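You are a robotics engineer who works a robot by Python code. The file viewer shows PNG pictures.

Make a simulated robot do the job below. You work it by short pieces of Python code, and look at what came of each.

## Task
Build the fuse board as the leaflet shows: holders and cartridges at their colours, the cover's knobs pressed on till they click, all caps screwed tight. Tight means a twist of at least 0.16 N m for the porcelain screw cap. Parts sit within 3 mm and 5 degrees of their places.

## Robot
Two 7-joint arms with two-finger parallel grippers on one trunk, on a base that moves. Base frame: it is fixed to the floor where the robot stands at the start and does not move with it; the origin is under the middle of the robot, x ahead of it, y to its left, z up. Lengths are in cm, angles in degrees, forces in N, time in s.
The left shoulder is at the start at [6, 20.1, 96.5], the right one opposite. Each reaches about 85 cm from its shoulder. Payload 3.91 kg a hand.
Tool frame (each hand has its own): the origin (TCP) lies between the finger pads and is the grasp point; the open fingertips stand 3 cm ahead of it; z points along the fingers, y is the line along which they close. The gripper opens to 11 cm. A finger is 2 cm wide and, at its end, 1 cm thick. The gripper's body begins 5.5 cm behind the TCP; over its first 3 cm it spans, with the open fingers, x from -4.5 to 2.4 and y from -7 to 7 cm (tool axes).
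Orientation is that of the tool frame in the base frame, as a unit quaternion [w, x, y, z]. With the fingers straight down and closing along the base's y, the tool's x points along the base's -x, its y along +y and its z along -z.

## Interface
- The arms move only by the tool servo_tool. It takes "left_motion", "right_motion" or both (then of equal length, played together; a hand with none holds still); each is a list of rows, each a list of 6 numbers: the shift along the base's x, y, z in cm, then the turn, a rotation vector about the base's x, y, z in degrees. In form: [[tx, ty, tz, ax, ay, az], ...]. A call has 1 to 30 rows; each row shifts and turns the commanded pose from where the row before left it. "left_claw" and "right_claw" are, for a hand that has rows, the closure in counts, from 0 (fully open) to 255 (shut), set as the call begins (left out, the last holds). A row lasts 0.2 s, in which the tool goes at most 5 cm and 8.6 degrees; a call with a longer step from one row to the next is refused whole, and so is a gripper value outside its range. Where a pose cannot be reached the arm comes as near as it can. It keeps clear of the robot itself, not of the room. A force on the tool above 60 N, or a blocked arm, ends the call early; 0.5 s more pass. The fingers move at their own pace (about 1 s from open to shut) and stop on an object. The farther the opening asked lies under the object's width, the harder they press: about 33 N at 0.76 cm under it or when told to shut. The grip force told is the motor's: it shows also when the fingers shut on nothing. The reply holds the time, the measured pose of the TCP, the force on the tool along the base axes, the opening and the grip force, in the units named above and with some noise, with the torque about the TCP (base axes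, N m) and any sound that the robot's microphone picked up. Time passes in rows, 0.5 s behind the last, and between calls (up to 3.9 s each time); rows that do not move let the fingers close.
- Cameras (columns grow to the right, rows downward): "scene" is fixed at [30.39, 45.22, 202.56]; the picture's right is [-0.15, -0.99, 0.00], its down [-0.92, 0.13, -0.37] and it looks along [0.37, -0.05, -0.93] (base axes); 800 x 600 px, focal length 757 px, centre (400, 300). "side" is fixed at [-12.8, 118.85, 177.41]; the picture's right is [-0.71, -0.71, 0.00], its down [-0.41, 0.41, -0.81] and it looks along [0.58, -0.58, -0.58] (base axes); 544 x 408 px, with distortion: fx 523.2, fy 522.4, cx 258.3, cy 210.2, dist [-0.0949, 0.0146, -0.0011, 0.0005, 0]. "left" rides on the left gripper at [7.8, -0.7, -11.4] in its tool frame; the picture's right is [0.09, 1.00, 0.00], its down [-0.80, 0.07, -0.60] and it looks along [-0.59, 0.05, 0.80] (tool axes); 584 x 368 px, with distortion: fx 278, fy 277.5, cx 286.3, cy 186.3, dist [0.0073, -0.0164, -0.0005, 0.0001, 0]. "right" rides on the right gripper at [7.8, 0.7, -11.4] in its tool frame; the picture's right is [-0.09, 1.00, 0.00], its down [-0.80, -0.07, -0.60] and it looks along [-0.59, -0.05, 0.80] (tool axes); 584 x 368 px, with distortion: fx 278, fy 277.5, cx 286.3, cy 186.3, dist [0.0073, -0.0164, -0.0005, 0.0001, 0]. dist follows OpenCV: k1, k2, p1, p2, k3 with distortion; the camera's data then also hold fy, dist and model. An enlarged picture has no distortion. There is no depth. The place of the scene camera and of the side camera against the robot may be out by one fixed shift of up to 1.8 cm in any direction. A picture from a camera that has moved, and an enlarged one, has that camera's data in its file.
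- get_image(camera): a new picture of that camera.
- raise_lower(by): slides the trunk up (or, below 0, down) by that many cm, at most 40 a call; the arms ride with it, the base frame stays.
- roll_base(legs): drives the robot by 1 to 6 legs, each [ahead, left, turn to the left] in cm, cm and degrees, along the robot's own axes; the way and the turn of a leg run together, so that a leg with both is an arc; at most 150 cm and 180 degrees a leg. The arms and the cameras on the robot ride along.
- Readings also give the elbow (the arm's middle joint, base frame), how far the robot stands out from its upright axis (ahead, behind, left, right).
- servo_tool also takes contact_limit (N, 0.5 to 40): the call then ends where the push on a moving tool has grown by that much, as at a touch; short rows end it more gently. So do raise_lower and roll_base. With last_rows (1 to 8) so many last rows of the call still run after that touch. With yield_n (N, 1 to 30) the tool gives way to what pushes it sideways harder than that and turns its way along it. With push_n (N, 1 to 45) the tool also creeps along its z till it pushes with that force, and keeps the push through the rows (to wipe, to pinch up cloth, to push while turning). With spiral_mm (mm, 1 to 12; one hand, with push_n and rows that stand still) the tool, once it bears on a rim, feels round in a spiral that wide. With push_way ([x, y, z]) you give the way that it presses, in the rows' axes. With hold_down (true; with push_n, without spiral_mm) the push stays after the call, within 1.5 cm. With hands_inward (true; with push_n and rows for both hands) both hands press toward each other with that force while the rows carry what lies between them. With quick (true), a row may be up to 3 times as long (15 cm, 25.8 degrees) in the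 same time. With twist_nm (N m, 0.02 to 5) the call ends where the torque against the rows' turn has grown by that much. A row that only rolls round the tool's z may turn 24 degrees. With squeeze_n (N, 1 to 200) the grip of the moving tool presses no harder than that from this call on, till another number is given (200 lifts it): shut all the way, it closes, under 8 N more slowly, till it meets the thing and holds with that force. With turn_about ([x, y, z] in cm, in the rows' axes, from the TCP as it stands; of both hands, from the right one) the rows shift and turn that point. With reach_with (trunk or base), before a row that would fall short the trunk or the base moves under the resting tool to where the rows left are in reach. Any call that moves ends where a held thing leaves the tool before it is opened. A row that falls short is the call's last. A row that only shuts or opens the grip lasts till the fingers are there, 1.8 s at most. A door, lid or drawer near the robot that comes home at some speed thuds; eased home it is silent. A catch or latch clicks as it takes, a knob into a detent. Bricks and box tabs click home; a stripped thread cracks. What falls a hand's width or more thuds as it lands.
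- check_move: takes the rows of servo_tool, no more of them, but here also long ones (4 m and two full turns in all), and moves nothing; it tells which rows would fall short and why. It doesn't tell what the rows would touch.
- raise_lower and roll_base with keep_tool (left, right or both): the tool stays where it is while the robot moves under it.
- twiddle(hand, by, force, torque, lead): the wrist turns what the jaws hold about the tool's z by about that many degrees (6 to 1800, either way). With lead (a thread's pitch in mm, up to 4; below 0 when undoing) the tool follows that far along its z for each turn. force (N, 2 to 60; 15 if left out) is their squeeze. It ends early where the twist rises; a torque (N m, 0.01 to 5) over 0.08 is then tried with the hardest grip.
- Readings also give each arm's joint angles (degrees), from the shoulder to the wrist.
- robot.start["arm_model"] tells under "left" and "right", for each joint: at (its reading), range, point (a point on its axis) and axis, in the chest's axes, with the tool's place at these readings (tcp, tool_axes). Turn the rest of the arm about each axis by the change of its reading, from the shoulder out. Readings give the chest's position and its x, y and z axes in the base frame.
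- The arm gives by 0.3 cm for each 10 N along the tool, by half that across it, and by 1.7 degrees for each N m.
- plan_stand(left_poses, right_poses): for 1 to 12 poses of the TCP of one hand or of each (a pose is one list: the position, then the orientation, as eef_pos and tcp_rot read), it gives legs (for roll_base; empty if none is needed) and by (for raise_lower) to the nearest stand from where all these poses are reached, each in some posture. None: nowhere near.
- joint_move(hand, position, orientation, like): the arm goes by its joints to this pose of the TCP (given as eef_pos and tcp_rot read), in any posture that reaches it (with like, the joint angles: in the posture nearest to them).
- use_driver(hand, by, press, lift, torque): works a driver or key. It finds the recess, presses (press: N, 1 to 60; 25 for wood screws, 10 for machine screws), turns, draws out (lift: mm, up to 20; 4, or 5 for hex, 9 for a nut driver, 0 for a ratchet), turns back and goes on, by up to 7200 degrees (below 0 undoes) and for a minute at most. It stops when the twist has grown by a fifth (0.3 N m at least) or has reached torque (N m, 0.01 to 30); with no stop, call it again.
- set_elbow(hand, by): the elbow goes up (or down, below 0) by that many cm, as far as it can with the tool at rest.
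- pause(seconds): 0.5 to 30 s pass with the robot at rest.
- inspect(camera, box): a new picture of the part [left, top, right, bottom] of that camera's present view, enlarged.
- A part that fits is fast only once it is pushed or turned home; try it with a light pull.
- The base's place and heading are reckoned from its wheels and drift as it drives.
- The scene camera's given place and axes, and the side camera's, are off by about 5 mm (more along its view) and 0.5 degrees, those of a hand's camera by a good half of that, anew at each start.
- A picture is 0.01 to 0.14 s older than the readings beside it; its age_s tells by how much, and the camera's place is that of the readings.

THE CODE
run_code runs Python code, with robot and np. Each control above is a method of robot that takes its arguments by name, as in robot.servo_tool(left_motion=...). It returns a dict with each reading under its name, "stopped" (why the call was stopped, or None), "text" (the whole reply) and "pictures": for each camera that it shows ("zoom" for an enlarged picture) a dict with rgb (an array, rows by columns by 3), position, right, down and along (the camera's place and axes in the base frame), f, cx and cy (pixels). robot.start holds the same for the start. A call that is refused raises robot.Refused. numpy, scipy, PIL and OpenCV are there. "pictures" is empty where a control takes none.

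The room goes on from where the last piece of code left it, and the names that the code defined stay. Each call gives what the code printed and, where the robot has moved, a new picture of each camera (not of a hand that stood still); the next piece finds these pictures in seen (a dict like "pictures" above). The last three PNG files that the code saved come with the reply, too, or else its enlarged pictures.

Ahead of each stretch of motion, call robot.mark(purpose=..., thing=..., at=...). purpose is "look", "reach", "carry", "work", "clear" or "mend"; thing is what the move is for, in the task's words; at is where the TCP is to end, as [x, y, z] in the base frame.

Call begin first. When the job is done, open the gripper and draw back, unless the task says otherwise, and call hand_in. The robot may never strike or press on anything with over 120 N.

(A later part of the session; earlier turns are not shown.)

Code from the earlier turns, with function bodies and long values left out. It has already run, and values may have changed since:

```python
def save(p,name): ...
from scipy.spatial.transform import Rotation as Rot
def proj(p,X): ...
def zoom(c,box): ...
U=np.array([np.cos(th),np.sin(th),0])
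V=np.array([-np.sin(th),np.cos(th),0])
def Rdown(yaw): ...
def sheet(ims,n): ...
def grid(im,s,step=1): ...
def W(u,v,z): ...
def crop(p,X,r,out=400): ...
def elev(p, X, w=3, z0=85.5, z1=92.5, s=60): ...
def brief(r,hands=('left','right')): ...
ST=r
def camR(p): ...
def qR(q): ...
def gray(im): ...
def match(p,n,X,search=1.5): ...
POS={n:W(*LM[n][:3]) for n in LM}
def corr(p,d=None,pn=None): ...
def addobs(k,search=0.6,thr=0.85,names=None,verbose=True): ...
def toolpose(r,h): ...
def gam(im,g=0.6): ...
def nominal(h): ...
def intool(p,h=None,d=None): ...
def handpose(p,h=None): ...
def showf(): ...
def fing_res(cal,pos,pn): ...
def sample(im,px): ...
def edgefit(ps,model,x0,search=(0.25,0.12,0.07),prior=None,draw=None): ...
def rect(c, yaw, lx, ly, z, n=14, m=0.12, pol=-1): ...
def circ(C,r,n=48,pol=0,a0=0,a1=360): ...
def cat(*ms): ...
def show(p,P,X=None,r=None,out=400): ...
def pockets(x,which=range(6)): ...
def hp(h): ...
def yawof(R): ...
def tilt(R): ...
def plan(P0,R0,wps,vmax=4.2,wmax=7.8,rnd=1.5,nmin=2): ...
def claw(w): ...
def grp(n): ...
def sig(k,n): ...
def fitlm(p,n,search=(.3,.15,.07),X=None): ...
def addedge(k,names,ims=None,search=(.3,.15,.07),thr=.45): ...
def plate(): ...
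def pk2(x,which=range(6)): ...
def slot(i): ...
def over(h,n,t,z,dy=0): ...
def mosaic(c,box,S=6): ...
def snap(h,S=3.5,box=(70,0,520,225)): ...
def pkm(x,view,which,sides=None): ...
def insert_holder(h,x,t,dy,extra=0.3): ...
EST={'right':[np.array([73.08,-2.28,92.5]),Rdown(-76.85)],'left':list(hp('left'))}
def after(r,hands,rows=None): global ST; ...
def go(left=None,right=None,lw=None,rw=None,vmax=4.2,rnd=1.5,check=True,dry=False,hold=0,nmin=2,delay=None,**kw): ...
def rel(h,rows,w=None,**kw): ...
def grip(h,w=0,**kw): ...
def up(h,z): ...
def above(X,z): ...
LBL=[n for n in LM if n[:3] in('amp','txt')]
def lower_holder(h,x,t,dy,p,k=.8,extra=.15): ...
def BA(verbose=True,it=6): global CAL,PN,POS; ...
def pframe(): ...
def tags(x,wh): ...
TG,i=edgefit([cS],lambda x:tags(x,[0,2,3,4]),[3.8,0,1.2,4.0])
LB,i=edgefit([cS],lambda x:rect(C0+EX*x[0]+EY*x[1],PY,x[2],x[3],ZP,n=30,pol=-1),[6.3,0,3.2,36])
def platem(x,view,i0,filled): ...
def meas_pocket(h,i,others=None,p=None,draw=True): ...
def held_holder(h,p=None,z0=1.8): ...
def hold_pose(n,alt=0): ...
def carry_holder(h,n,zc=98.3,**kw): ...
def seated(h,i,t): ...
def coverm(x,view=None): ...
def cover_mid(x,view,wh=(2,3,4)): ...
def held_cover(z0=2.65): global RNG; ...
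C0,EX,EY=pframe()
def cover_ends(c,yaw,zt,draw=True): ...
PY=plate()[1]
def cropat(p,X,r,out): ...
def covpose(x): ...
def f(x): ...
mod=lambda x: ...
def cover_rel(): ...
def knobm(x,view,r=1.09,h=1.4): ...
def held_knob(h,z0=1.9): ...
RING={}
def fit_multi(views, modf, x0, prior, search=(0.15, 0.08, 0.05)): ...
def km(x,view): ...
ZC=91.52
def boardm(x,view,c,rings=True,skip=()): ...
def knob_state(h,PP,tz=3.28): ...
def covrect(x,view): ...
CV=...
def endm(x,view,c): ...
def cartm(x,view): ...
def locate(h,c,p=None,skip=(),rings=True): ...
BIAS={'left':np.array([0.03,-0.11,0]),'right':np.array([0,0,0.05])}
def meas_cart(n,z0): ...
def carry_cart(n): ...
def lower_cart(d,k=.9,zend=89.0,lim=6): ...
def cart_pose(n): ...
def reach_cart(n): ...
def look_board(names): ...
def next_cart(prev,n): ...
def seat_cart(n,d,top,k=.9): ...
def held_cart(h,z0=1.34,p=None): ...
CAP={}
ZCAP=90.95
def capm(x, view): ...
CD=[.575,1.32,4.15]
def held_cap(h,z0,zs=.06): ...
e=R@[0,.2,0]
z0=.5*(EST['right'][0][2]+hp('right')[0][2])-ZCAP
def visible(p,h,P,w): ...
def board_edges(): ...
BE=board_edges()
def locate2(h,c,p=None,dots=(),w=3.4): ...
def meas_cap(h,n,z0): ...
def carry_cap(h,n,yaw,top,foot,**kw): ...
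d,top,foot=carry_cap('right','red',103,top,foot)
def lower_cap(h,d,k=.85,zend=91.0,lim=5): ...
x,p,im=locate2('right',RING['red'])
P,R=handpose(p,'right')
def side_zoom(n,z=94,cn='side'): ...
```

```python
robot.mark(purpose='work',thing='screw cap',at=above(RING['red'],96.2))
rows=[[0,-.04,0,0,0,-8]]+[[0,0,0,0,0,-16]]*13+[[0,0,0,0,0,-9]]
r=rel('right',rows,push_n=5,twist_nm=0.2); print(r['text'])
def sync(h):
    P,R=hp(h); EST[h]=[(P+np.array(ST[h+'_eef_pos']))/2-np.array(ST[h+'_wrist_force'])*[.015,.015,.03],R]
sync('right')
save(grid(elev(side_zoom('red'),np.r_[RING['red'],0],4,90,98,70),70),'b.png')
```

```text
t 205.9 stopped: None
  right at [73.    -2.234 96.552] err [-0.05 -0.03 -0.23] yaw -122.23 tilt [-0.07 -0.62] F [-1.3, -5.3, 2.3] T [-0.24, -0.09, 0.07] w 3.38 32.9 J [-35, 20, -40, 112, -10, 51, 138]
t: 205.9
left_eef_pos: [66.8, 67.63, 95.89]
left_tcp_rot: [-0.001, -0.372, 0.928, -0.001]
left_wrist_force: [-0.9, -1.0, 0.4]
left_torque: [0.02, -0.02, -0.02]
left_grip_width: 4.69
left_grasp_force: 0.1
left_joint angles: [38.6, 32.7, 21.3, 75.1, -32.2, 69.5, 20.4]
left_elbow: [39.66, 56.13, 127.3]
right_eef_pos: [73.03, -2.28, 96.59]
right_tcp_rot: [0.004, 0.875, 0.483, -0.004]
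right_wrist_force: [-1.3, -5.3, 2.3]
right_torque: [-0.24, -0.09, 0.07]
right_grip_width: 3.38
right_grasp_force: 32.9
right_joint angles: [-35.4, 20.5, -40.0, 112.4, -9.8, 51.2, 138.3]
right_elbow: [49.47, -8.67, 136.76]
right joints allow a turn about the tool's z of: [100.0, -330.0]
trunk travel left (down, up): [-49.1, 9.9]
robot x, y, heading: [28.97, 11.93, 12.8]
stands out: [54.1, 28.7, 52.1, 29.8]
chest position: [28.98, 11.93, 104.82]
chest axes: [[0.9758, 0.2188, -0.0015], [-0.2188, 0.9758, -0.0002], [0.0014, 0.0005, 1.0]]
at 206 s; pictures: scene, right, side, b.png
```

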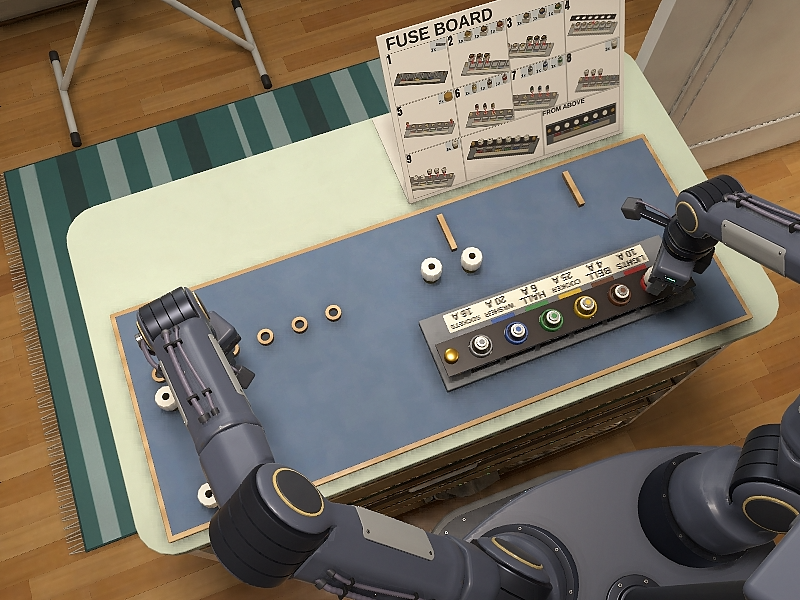

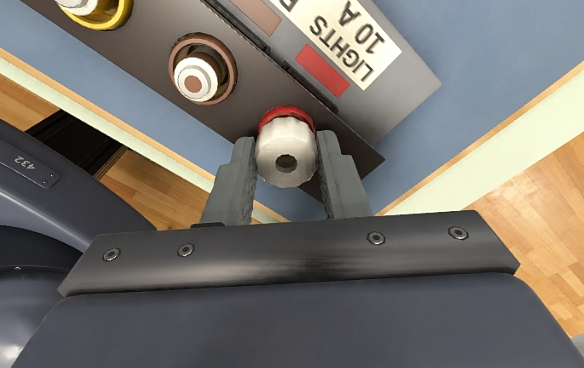

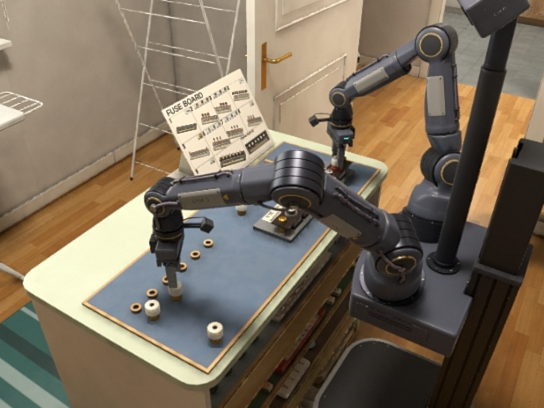

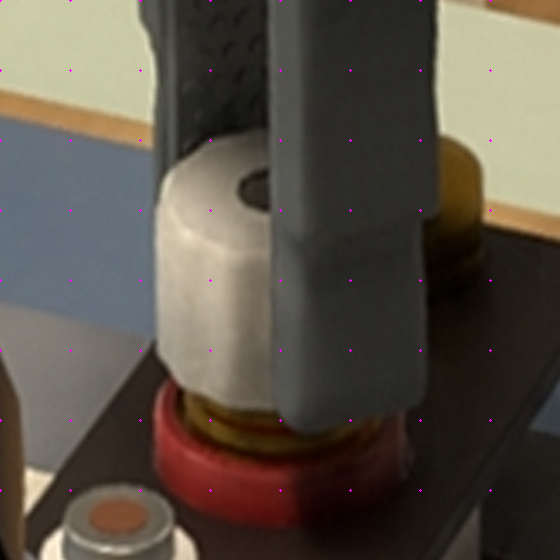

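```python
rows=[[-.01,-.04,0,0,0,-6],[0,-.03,0,0,0,-6]]+[[0,0,0,0,0,-6]]*12
print(robot.check_move(right_motion=rows)['text'])
r=rel('right',rows,push_n=4,twist_nm=0.15); sync('right'); print([l for l in r['text'].split('\n') if 'allow' in l])
save(grid(elev(side_zoom('red'),np.r_[RING['red'],0],4,90,98,70),70),'b.png')
```

```text
every row is in reach
t 209.1 stopped: None
  right at [73.027 -2.099 96.547] err [ 0.05  0.13 -0.01] yaw 154.00 tilt [-0.07 -0.2 ] F [-2.0, -0.1, 2.4] T [0.01, 0.05, 0.03] w 3.38 33.3 J [-60, 56, -91, 112, 44, 64, 174]
["right joints allow a turn about the tool's z of: [20.0, -360.0]"]
at 209 s; pictures: scene, right, side, b.png
```

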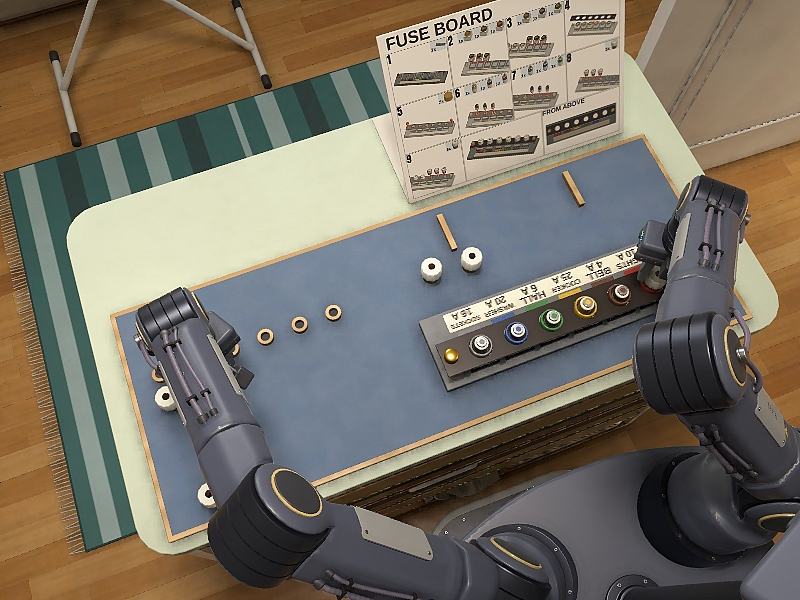

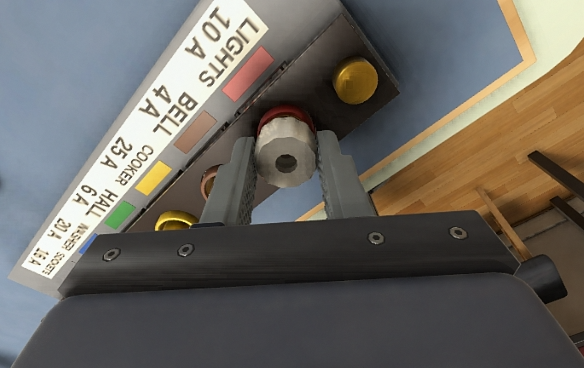

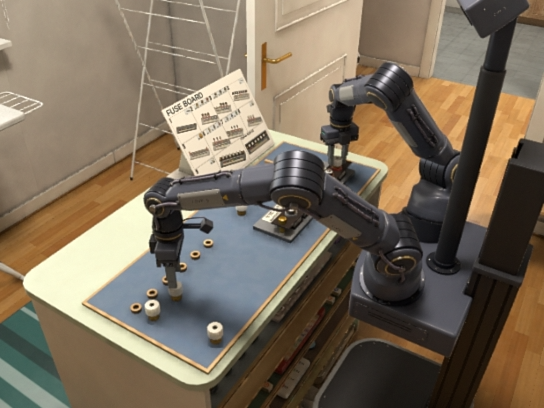

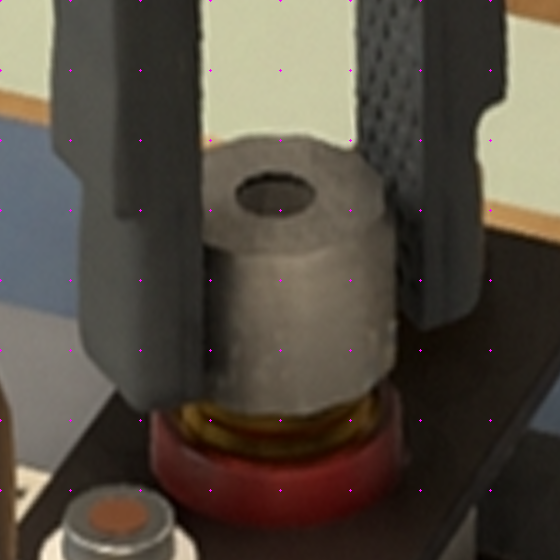

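```python
grip('right',4.3)
rows=[[0,0,0,0,0,a] for a in [12,20]+[23]*9+[19,12]]
print(sum(r[5] for r in rows),robot.check_move(right_motion=rows)['text'])
rel('right',rows)
x,p,im=locate2('right',RING['red'],w=4.3); P,R=handpose(p,'right'); print('TCP minus axis',P-np.r_[RING['red'],0]-x[:3]); top,foot,im2=held_cap('right',1.25); save(np.hstack([im,im2]),'a.png')
```

```text
t 210.6 stopped: None
  right at [73.002 -2.11  96.373] err [-0.06 -0.01 -0.09] yaw 154.05 tilt [-0.15 -0.02] F [0.6, 0.1, -0.5] T [0.01, -0.04, -0.01] w 4.3 0.0 J [-60, 58, -92, 113, 45, 65, 172]
270 every row is in reach
t 213.5 stopped: None
  right at [73.002 -2.151 96.245] err [-0.03 -0.05 -0.19] yaw 64.20 tilt [-0.27 -0.09] F [-0.3, 0.0, -0.3] T [0.02, 0.02, -0.03] w 4.3 0.1 J [-29, 19, -32, 113, -13, 51, -46]
board seen shifted by [ 0.397  0.486 -0.54  -0.052] inl 0.86 43 label check [-0.024  0.259] 1
TCP minus axis [-0.453 -0.344 96.781]
cap top [-0.074 -0.124  0.812] foot [-0.226 -0.123  5.012] inl 0.86
at 214 s; pictures: scene, right, side, a.png
```

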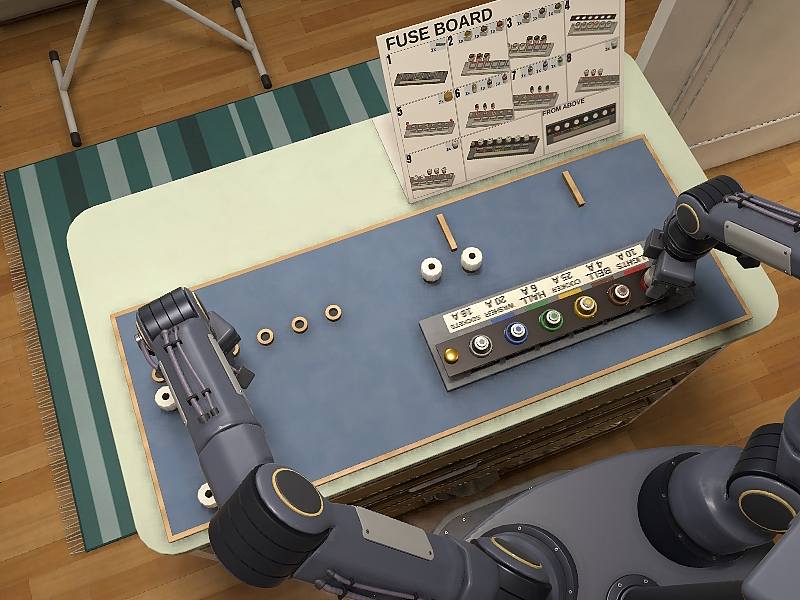

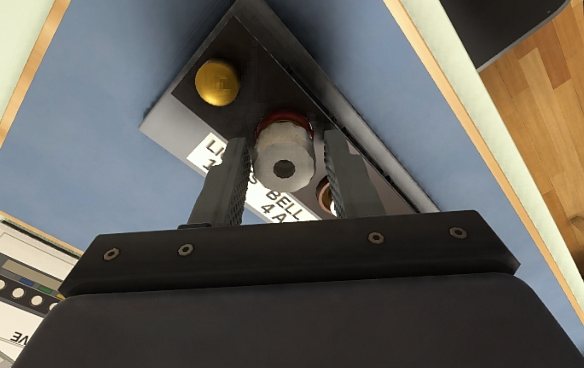

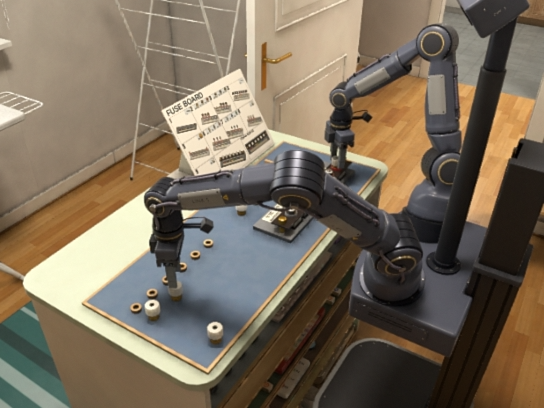

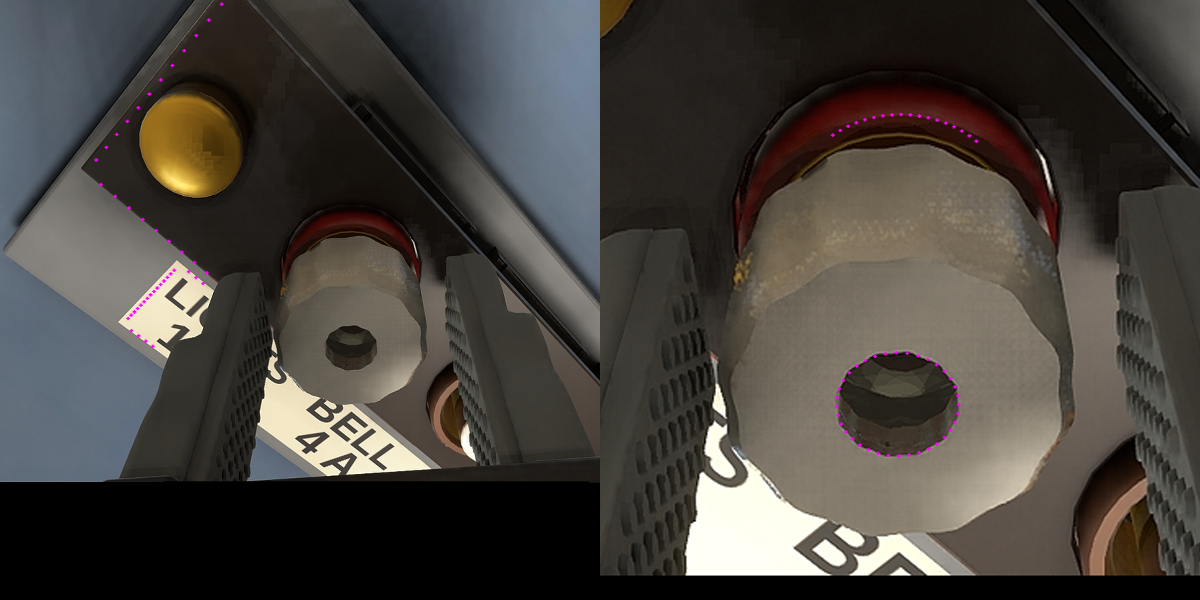

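```python
e=R@[-.15,-.11,0]; rel('right',[[e[0],e[1],0.05]])
r=robot.twiddle(hand='right',by=720,force=15,torque=0.24,lead=3.6); after(r,['right']); print([l for l in r['text'].split('\n') if 'allow' in l])
save(grid(elev(side_zoom('red'),np.r_[RING['red'],0],4,90,98,70),70),'b.png')
```

```text
t 214.1 stopped: None
  right at [73.264 -2.076 96.305] err [ 0.06 -0.04 -0.13] yaw 64.01 tilt [-0.15 -0.17] F [0.7, -0.5, -0.2] T [0.0, 0.02, -0.03] w 4.3 0.1 J [-29, 20, -32, 112, -13, 51, -45]
t 255.6 stopped: None
  right at [73.129 -2.114 95.645] err [-0.07 -0.08 -0.78] yaw -116.22 tilt [0.32 0.49] F [-0.7, 0.2, 0.7] T [0.01, 0.02, 0.01] w 5.36 0.1 J [-54, 34, -69, 113, 16, 50, 108]
  > fingers rolled: 720.0
  > strokes: 5
[]
at 256 s; pictures: scene, right, side, b.png
```

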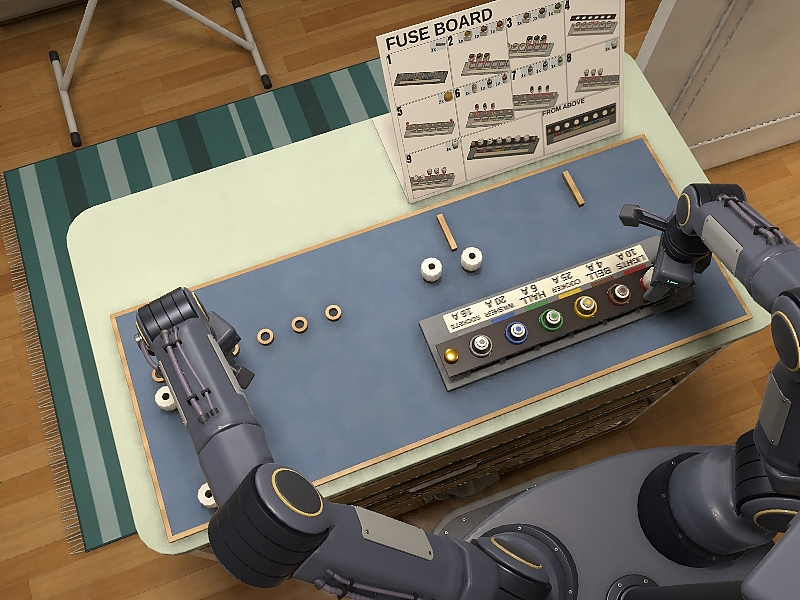

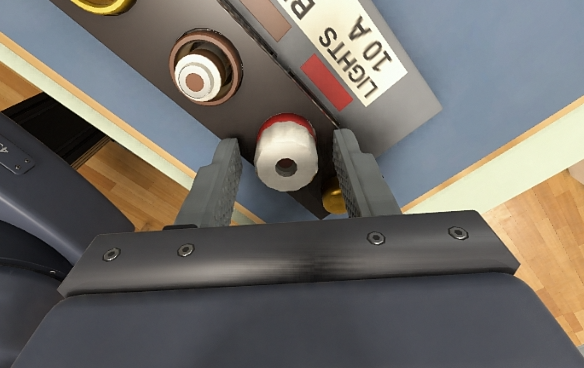

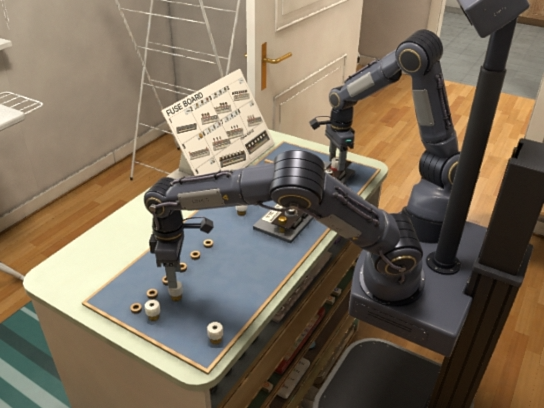

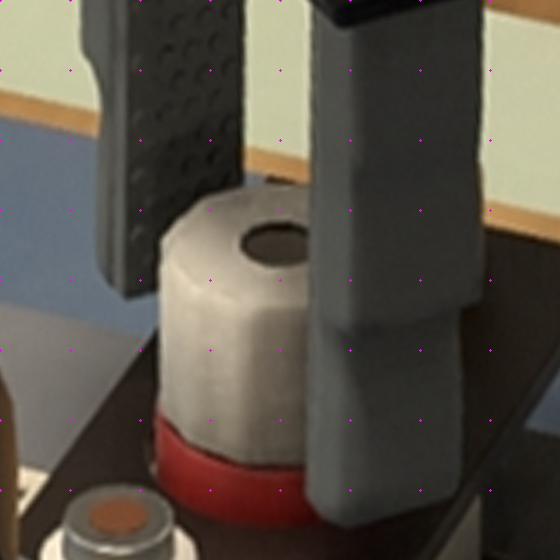

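```python
print(r['text'])
rel('right',[[0,0,0,0,0,a] for a in [12,22,22,22,12]],w=4.3)
grip('right',0)
r=rel('right',[[0,0,0,0,0,-4]]*30,twist_nm=0.2); sync('right')
```

```text
t: 255.6
left_eef_pos: [66.72, 67.65, 95.98]
left_tcp_rot: [-0.002, -0.372, 0.928, -0.001]
left_wrist_force: [-0.5, -0.5, -0.3]
left_mean force: [-0.07, -0.16, -0.13]
left_torque: [-0.01, 0.0, -0.02]
left_grip_width: 4.69
left_grasp_force: 0.0
left_joint angles: [38.6, 32.6, 21.3, 75.2, -32.2, 69.4, 20.4]
left_elbow: [39.91, 55.98, 127.6]
right_eef_pos: [73.15, -2.13, 95.7]
right_tcp_rot: [-0.002, 0.849, 0.528, 0.005]
right_wrist_force: [-0.7, 0.2, 0.7]
right_mean force: [-0.22, -0.16, -0.63]
right_torque: [0.01, 0.02, 0.01]
right_grip_width: 5.36
right_grasp_force: 0.1
right_joint angles: [-53.5, 33.8, -68.8, 113.3, 15.9, 49.8, 108.4]
right_elbow: [49.06, 0.67, 136.31]
trunk travel left (down, up): [-49.1, 9.9]
robot x, y, heading: [28.98, 11.94, 12.8]
stands out: [54.1, 28.7, 52.1, 29.7]
chest position: [29.11, 11.96, 104.63]
chest axes: [[0.9758, 0.2189, -0.0018], [-0.2189, 0.9758, -0.0009], [0.0016, 0.0012, 1.0]]
fingers rolled: 720.0
strokes: 5
t 257.0 stopped: None
  right at [73.067 -2.132 95.725] err [-0.07 -0.01  0.12] yaw -25.80 tilt [-0.66  0.32] F [0.1, -0.3, -0.6] T [0.02, -0.04, -0.04] w 4.35 0.0 J [-37, 23, -44, 113, -5, 50, 37]
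t 258.0 stopped: None
  right at [73.151 -2.192 95.646] err [ 0.03 -0.06 -0.02] yaw -26.15 tilt [-0.75  0.17] F [0.1, -0.9, 0.2] T [0.01, -0.01, -0.03] w 3.38 33.1 J [-37, 23, -44, 112, -5, 50, 37]
t 260.9 stopped: stopped in row 11 (right hand): the torque grew by the amount asked; the commanded pose is
  right at [73.1   -2.15  95.631] err [-0.05 -0.01 -0.02] yaw -65.10 tilt [-0.19  0.16] F [1.3, -0.1, 0.0] T [-0.01, -0.04, -0.04] w 3.38 33.2 J [-46, 27, -56, 113, 3, 49, 69]
at 261 s; pictures: scene, right, side
```

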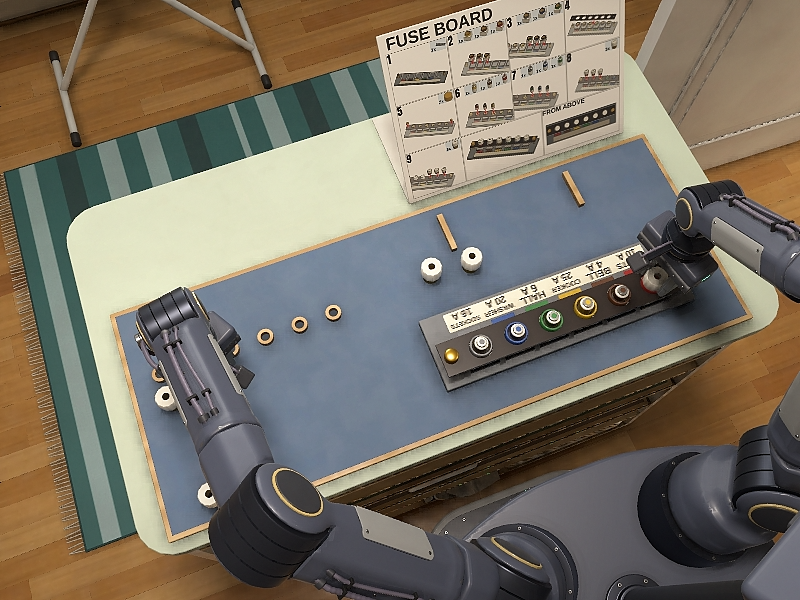

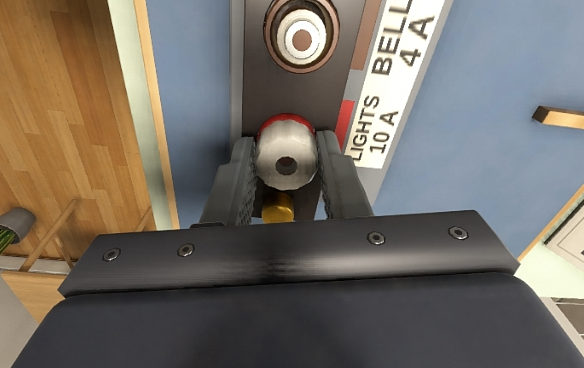

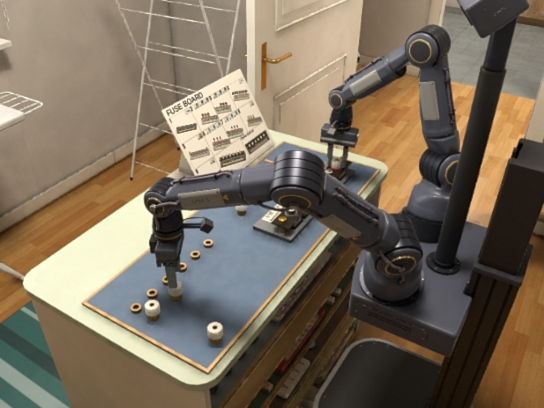

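```python
print(ST['stopped'])
r=rel('right',[[0,0,0,0,0,-.6],[0,0,0,0,0,-.6],[0]*6,[0]*6]); print([l for l in r['text'].split('\n') if l.startswith('right_') and ('torque' in l or 'mean' in l)])
```

```text
stopped in row 11 (right hand): the torque grew by the amount asked; the commanded pose is now the measured one
t 261.8 stopped: None
  right at [73.043 -2.173 95.659] err [-0.08 -0.01  0.01] yaw -65.62 tilt [-0.13  0.2 ] F [2.5, -0.8, 0.5] T [0.0, -0.05, 0.1] w 3.38 32.8 J [-46, 27, -56, 113, 3, 49, 70]
['right_mean force: [1.45, -0.86, 0.18]', 'right_torque: [0.0, -0.05, 0.1]']
at 262 s; pictures: scene, side
```

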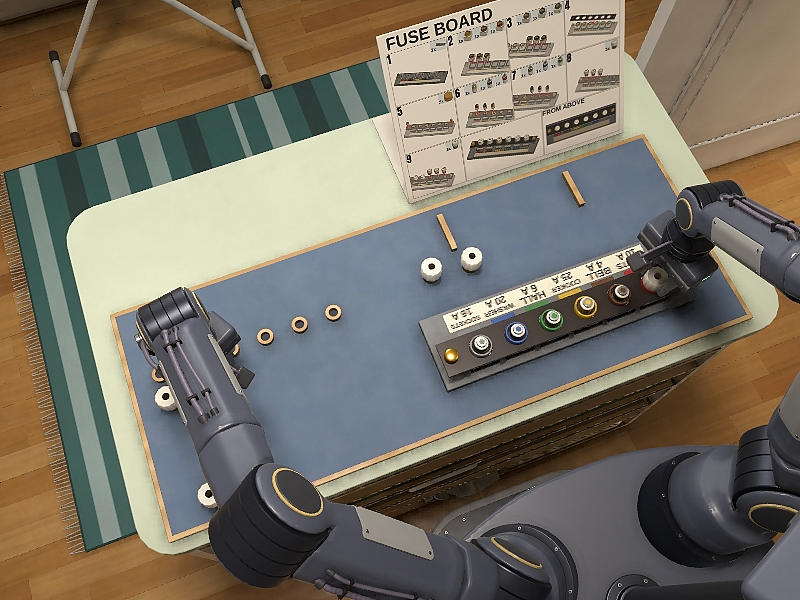

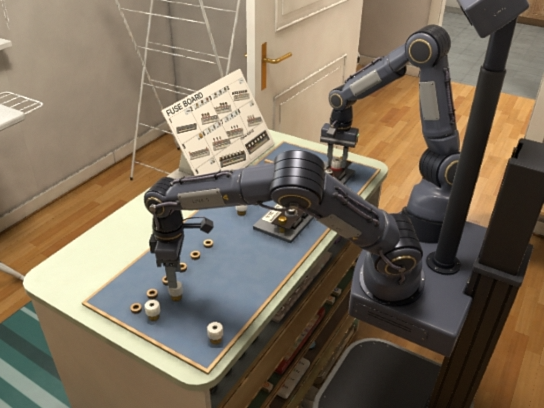

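```python
r=rel('right',[[0,0,0,0,0,-.7],[0,0,0,0,0,-.6],[0]*6,[0]*6])
```

```text
t 262.7 stopped: None
  right at [73.055 -2.148 95.658] err [-0.03  0.01  0.02] yaw -66.94 tilt [-0.15  0.29] F [1.7, -0.4, 0.0] T [0.05, -0.01, 0.18] w 3.38 32.7 J [-46, 27, -56, 113, 3, 49, 71]
at 263 s; pictures: scene, side
```

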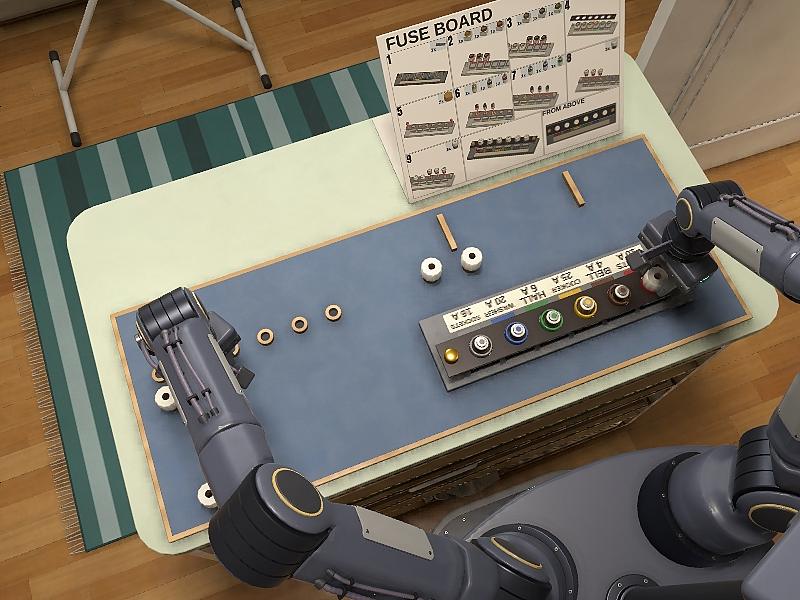

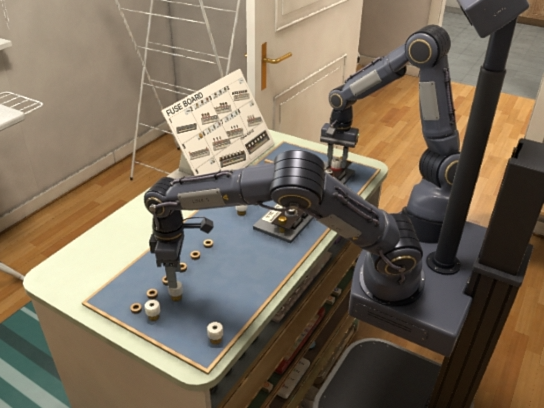

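```python
r=rel('right',[[0,0,0,0,0,-.75],[0,0,0,0,0,-.75],[0]*6,[0]*6])
save(zoom('right',[217,90,357,200]),'a.png')
```

```text
t 264.0 stopped: None
  right at [73.089 -2.183 95.695] err [ 0.05 -0.02  0.05] yaw -68.40 tilt [-0.25  0.23] F [-1.0, -0.7, 0.0] T [0.03, 0.01, 0.2] w 3.38 32.9 J [-46, 27, -56, 113, 4, 49, 72]
at 264 s; pictures: scene, side, a.png
```

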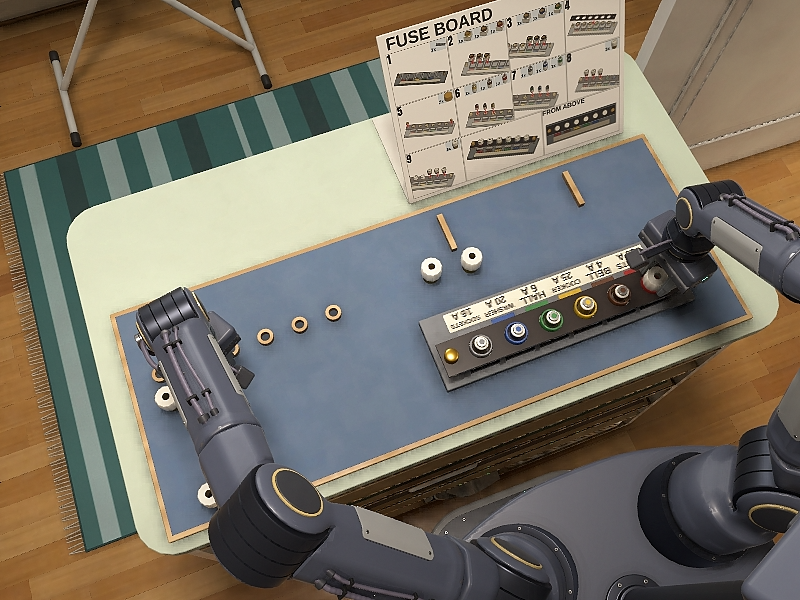

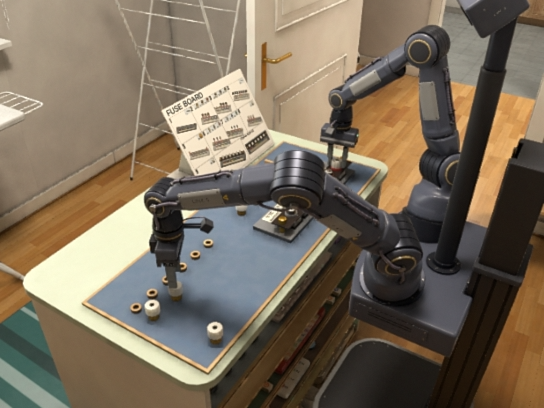

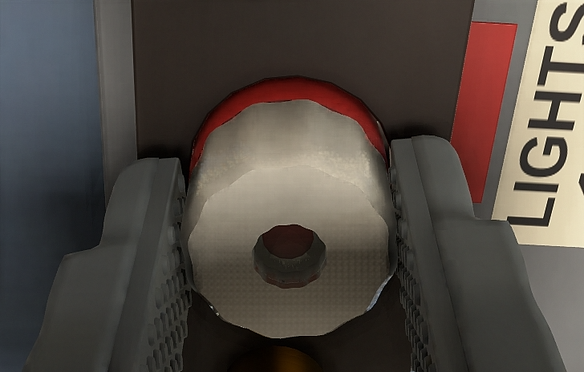

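```python
r=rel('right',[[0,0,0,0,0,-1.5]]*4+[[0]*6,[0]*6])
```

```text
t 265.3 stopped: None
  right at [73.074 -2.22  95.647] err [ 0.05 -0.07  0.01] yaw -74.39 tilt [-0.48  0.33] F [-2.6, 0.2, -0.6] T [0.04, 0.04, 0.27] w 3.38 32.9 J [-47, 28, -58, 113, 5, 49, 77]
at 265 s; pictures: scene, right, side
```

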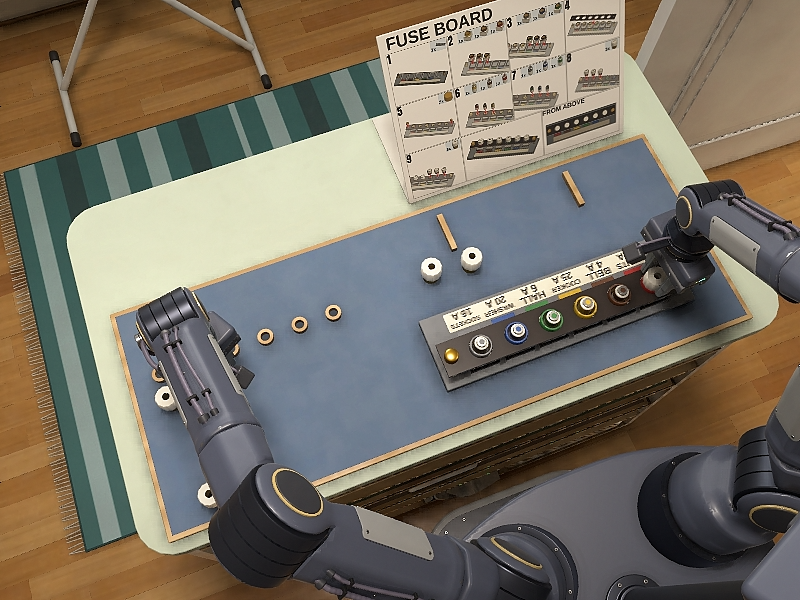

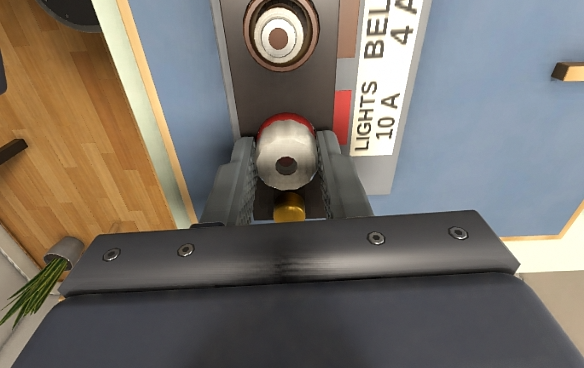

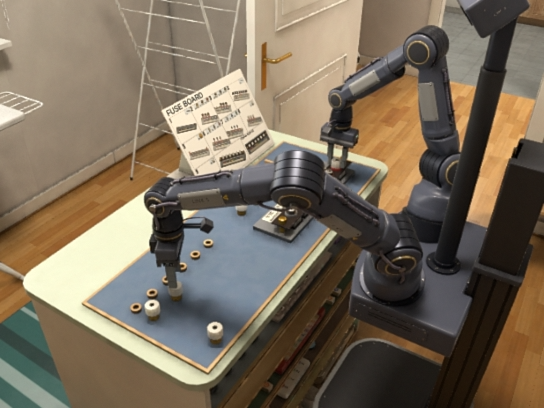

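```python
def plan_yaw(h,pts,y1,lead=0.0):
    """waypoints with the turn spread over the whole way"""
    P0=EST[h][0]; y0=yawof(EST[h][1]); y0=y0+360*round((YAWC[h]-y0)/360); L=np.r_[0,np.cumsum([np.linalg.norm(np.array(b)-a) for a,b in zip([P0]+[np.array(p) for p in pts[:-1]],pts)])]
    out=[]; prev=(np.array(P0),y0)
    for k,(p,l) in enumerate(zip(pts,L[1:])):
        y=y0+(y1-y0)*min(1,l/(L[-1]-lead)); 
        if abs(y-prev[1])>150: out.append(((prev[0]+p)/2,(y+prev[1])/2))
        out.append((p,y)); prev=(np.array(p),y)
    YAWC[h]=y1; return out
YAWC={'right':-74.4,'left':44.1}
def reach_cap(h,c,yaw,zc=99.0,**kw):
    X=np.r_[CAP[c][0][:2],ZCAP+1.2]+({'right':[.03,.05,0],'left':[.03,-.08,0]}[h]); robot.mark(purpose='reach',thing='screw cap',at=list(X)); P=EST[h][0]
    go(**{h:plan_yaw(h,[np.array(above(P,zc)),np.array(above(X,97.3)),np.array(above(X,94.3)),X],yaw,lead=2.1)},rnd=1.0,hold=1,**kw)
    z0=.5*(EST[h][0][2]+hp(h)[0][2])-ZCAP; top,foot,im=held_cap(h,z0,.02); save(im,'a.png'); return top
def grip_cap(h,top,zt=None):
    R=EST[h][1]; e=R@[top[0],top[1],0]*.85
    if zt is not None: e[2]=-(top[2]-zt)*.8
    return rel(h,[e,[0]*3,[0]*3,[0]*3],w=0) if np.linalg.norm(e)>.1 else grip(h,0)
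robot.mark(purpose='clear',thing='screw cap',at=above(EST['right'][0],99))
grip('right',4.7); EST['right'][1]=Rdown(yawof(EST['right'][1]))*0+EST['right'][1]
top=reach_cap('right','D',64.9,zc=99.3)
save(grid(elev(side_zoom('red'),np.r_[RING['red'],0],4,90,98,70),70),'b.png')
```

```text
t 266.9 stopped: None
  right at [73.142 -2.152 95.626] err [ 0.06  0.02 -0.03] yaw -74.99 tilt [0.01 0.13] F [0.4, 0.2, -0.2] T [0.03, 0.03, 0.02] w 4.67 0.1 J [-47, 28, -58, 113, 5, 49, 77]
t 271.4 stopped: None
  right at [82.197 25.416 91.992] err [ 0.08 -0.02 -0.17] yaw 64.74 tilt [-0.55 -0.41] F [0.6, -0.2, 0.4] T [0.03, -0.03, 0.03] w 4.67 0.1 J [-32, 58, -13, 68, -8, 64, -24]
cap top [-0.172  0.164  0.961] foot [-0.251  0.132  5.161] inl 0.93
at 271 s; pictures: scene, right, side, a.png, b.png
```

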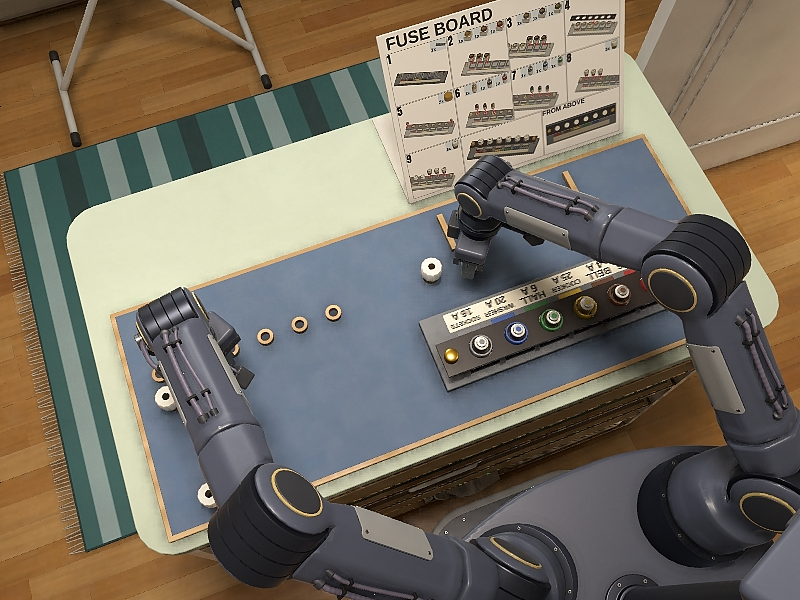

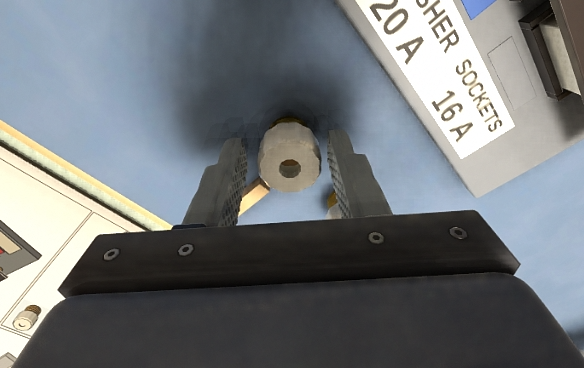

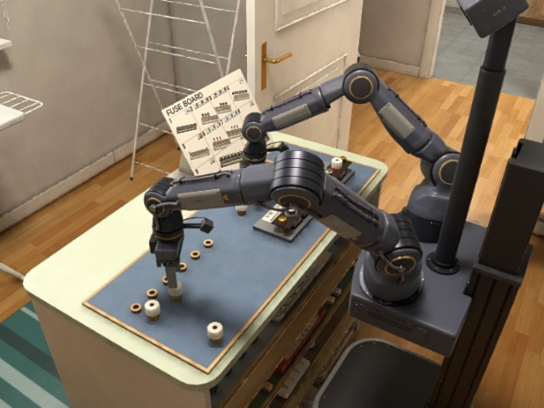

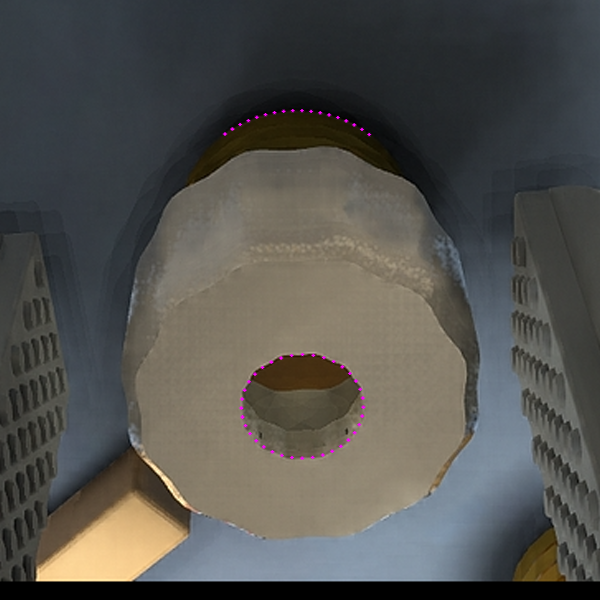

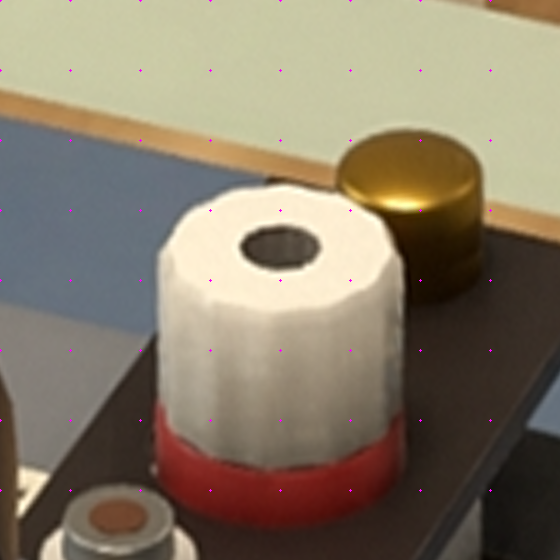

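```python
def grip_cap(h,top,zt=None,kt=.6):
    P,R=hp(h); e=R@[top[0],top[1],0]*.8; tl=.5*(tilt(R)+tilt(qR(ST[h+'_tcp_rot']))); w=np.array([-tl[1],tl[0],0])*kt*(np.linalg.norm(tl)>.35)
    if zt is not None: e[2]=-(top[2]-zt)*.8
    return rel(h,[np.r_[e,w],[0]*3,[0]*3,[0]*3],w=0) if np.linalg.norm(e)>.1 or np.any(w) else grip(h,0)
def carry_cap(h,n,yaw,top,foot,**kw):
    X=np.r_[RING[n],94.35+foot[2]]-Rdown(yaw)@[foot[0],foot[1],0]+BIAS[h]; robot.mark(purpose='carry',thing='screw cap',at=above(X,96.7))
    zc=95.9+foot[2]; P=EST[h][0]
    go(**{h:plan_yaw(h,[np.array(above(P,zc)),np.array(above(X,zc)),X],yaw,lead=1.5)},rnd=.8,hold=2,**kw)
    return meas_cap(h,n,top[2])
grip_cap('right',top,1.15)
z0=.5*(EST['right'][0][2]+hp('right')[0][2])-ZCAP
top,foot,im=held_cap('right',z0,.02); save(im,'b.png')
BIAS['right']=np.array([0,0.1,0.1])
d,top,foot=carry_cap('right','brown',155,top,foot)
```

```text
t 272.4 stopped: None
  right at [82.101 25.616 92.252] err [ 0.02 -0.01 -0.03] yaw 64.76 tilt [0.26 0.14] F [0.2, 0.9, 1.0] T [0.0, -0.01, 0.03] w 3.41 33.2 J [-32, 58, -13, 68, -8, 63, -23]
cap top [ 0.011 -0.012  1.272] foot [ 0.024 -0.011  5.472] inl 0.88
t 275.8 stopped: None
  right at [71.786  3.536 99.971] err [ 0.04 -0.03  0.07] yaw 154.76 tilt [-0.16 -0.1 ] F [0.0, 0.7, -0.6] T [-0.02, 0.02, 0.01] w 3.41 33.4 J [-11, 16, 2, 110, -23, 61, -116]
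board seen shifted by [-0.195  0.277  0.024 -0.082] inl 0.82 152 label check [ 0.007 -0.004] 4
cap top [ 0.122 -0.01   1.088] foot [ 0.096 -0.004  5.288] inl 0.92
foot minus holder axis [ 0.226 -0.21  94.67 ] top minus axis [ 0.264 -0.208 98.87 ]
at 276 s; pictures: scene, right, side, b.png, a.png
```

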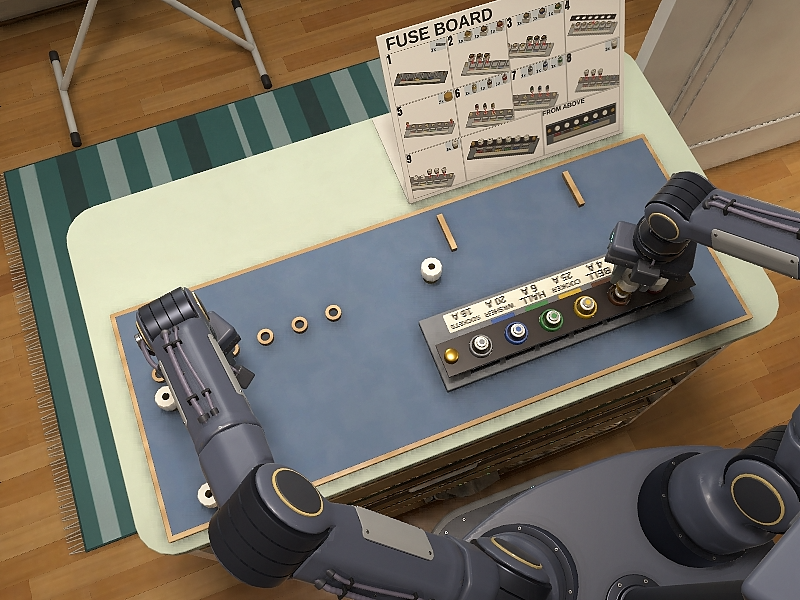

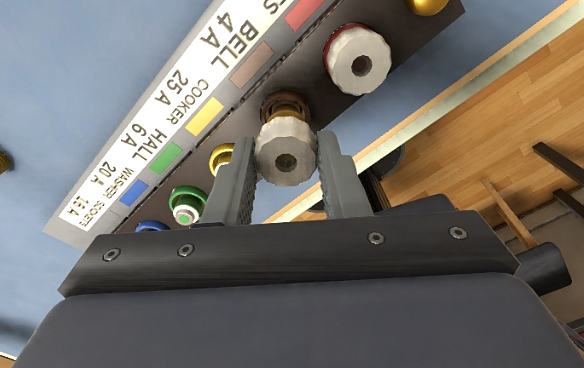

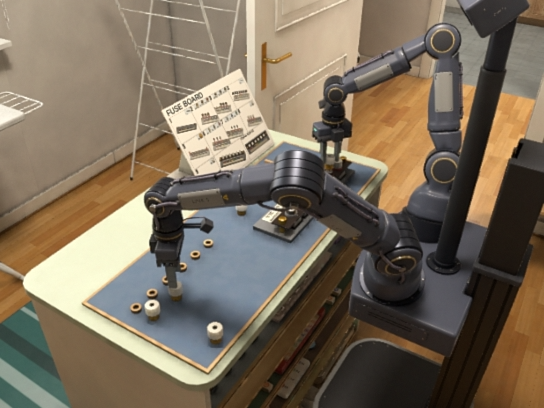

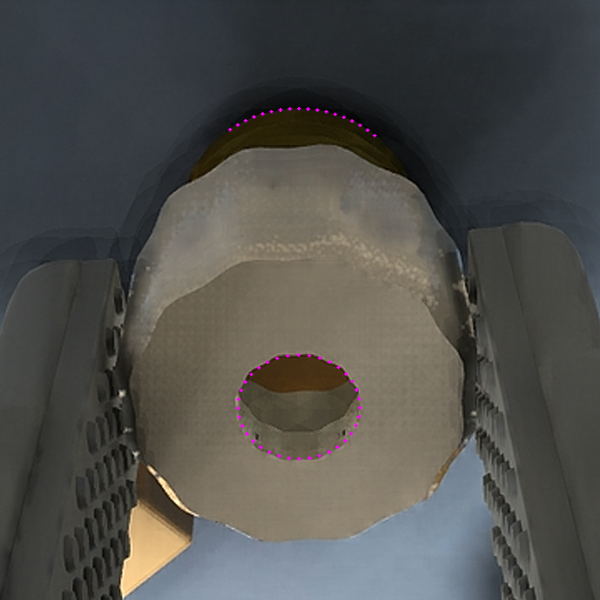

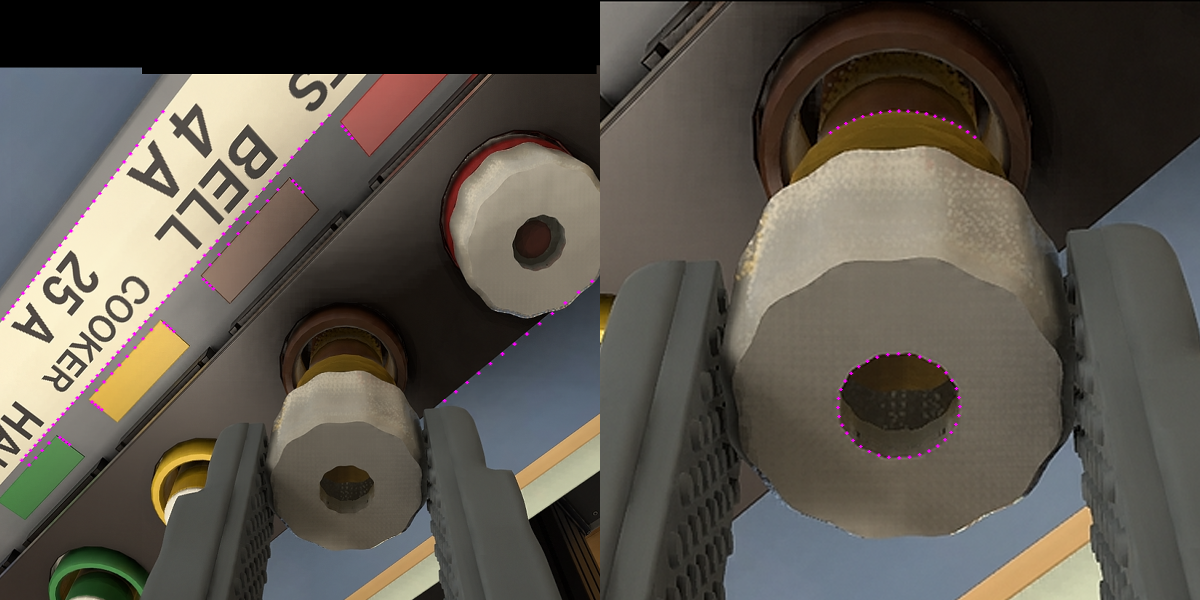

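```python
CD[0]=.582
d=np.array([0.18,-0.19,94.55]); foot=np.array([.04,-.005,5.42])
lower_cap('right',d,k=.8)
def cap_seat(h,n,foot):
    x,p,im=locate2(h,RING[n]); P,R=handpose(p,h); e=P+R@foot-np.r_[RING[n],0]-x[:3]; print('foot minus axis',e); save(im,'a.png'); return e
e=cap_seat('right','brown',foot)
save(grid(elev(side_zoom('brown'),np.r_[RING['brown'],0],4,90,98,70),70),'b.png')
```

```text
t 278.8 stopped: stopped in row 12 (right hand): the force on the tool changed by as much as was asked; the
  right at [71.495  3.789 96.755] err [-0.11  0.09  0.39] yaw 154.80 tilt [-0.06 -0.24] F [-0.6, 0.2, -1.0] T [0.0, 0.0, -0.01] w 3.41 33.0 J [-10, 19, 2, 113, -25, 55, -114]
board seen shifted by [-0.233  0.291 -0.12  -0.021] inl 0.80 148 label check [0.008 0.006] 4
foot minus axis [-0.079  0.094 91.381]
at 279 s; pictures: scene, right, side, a.png, b.png
```

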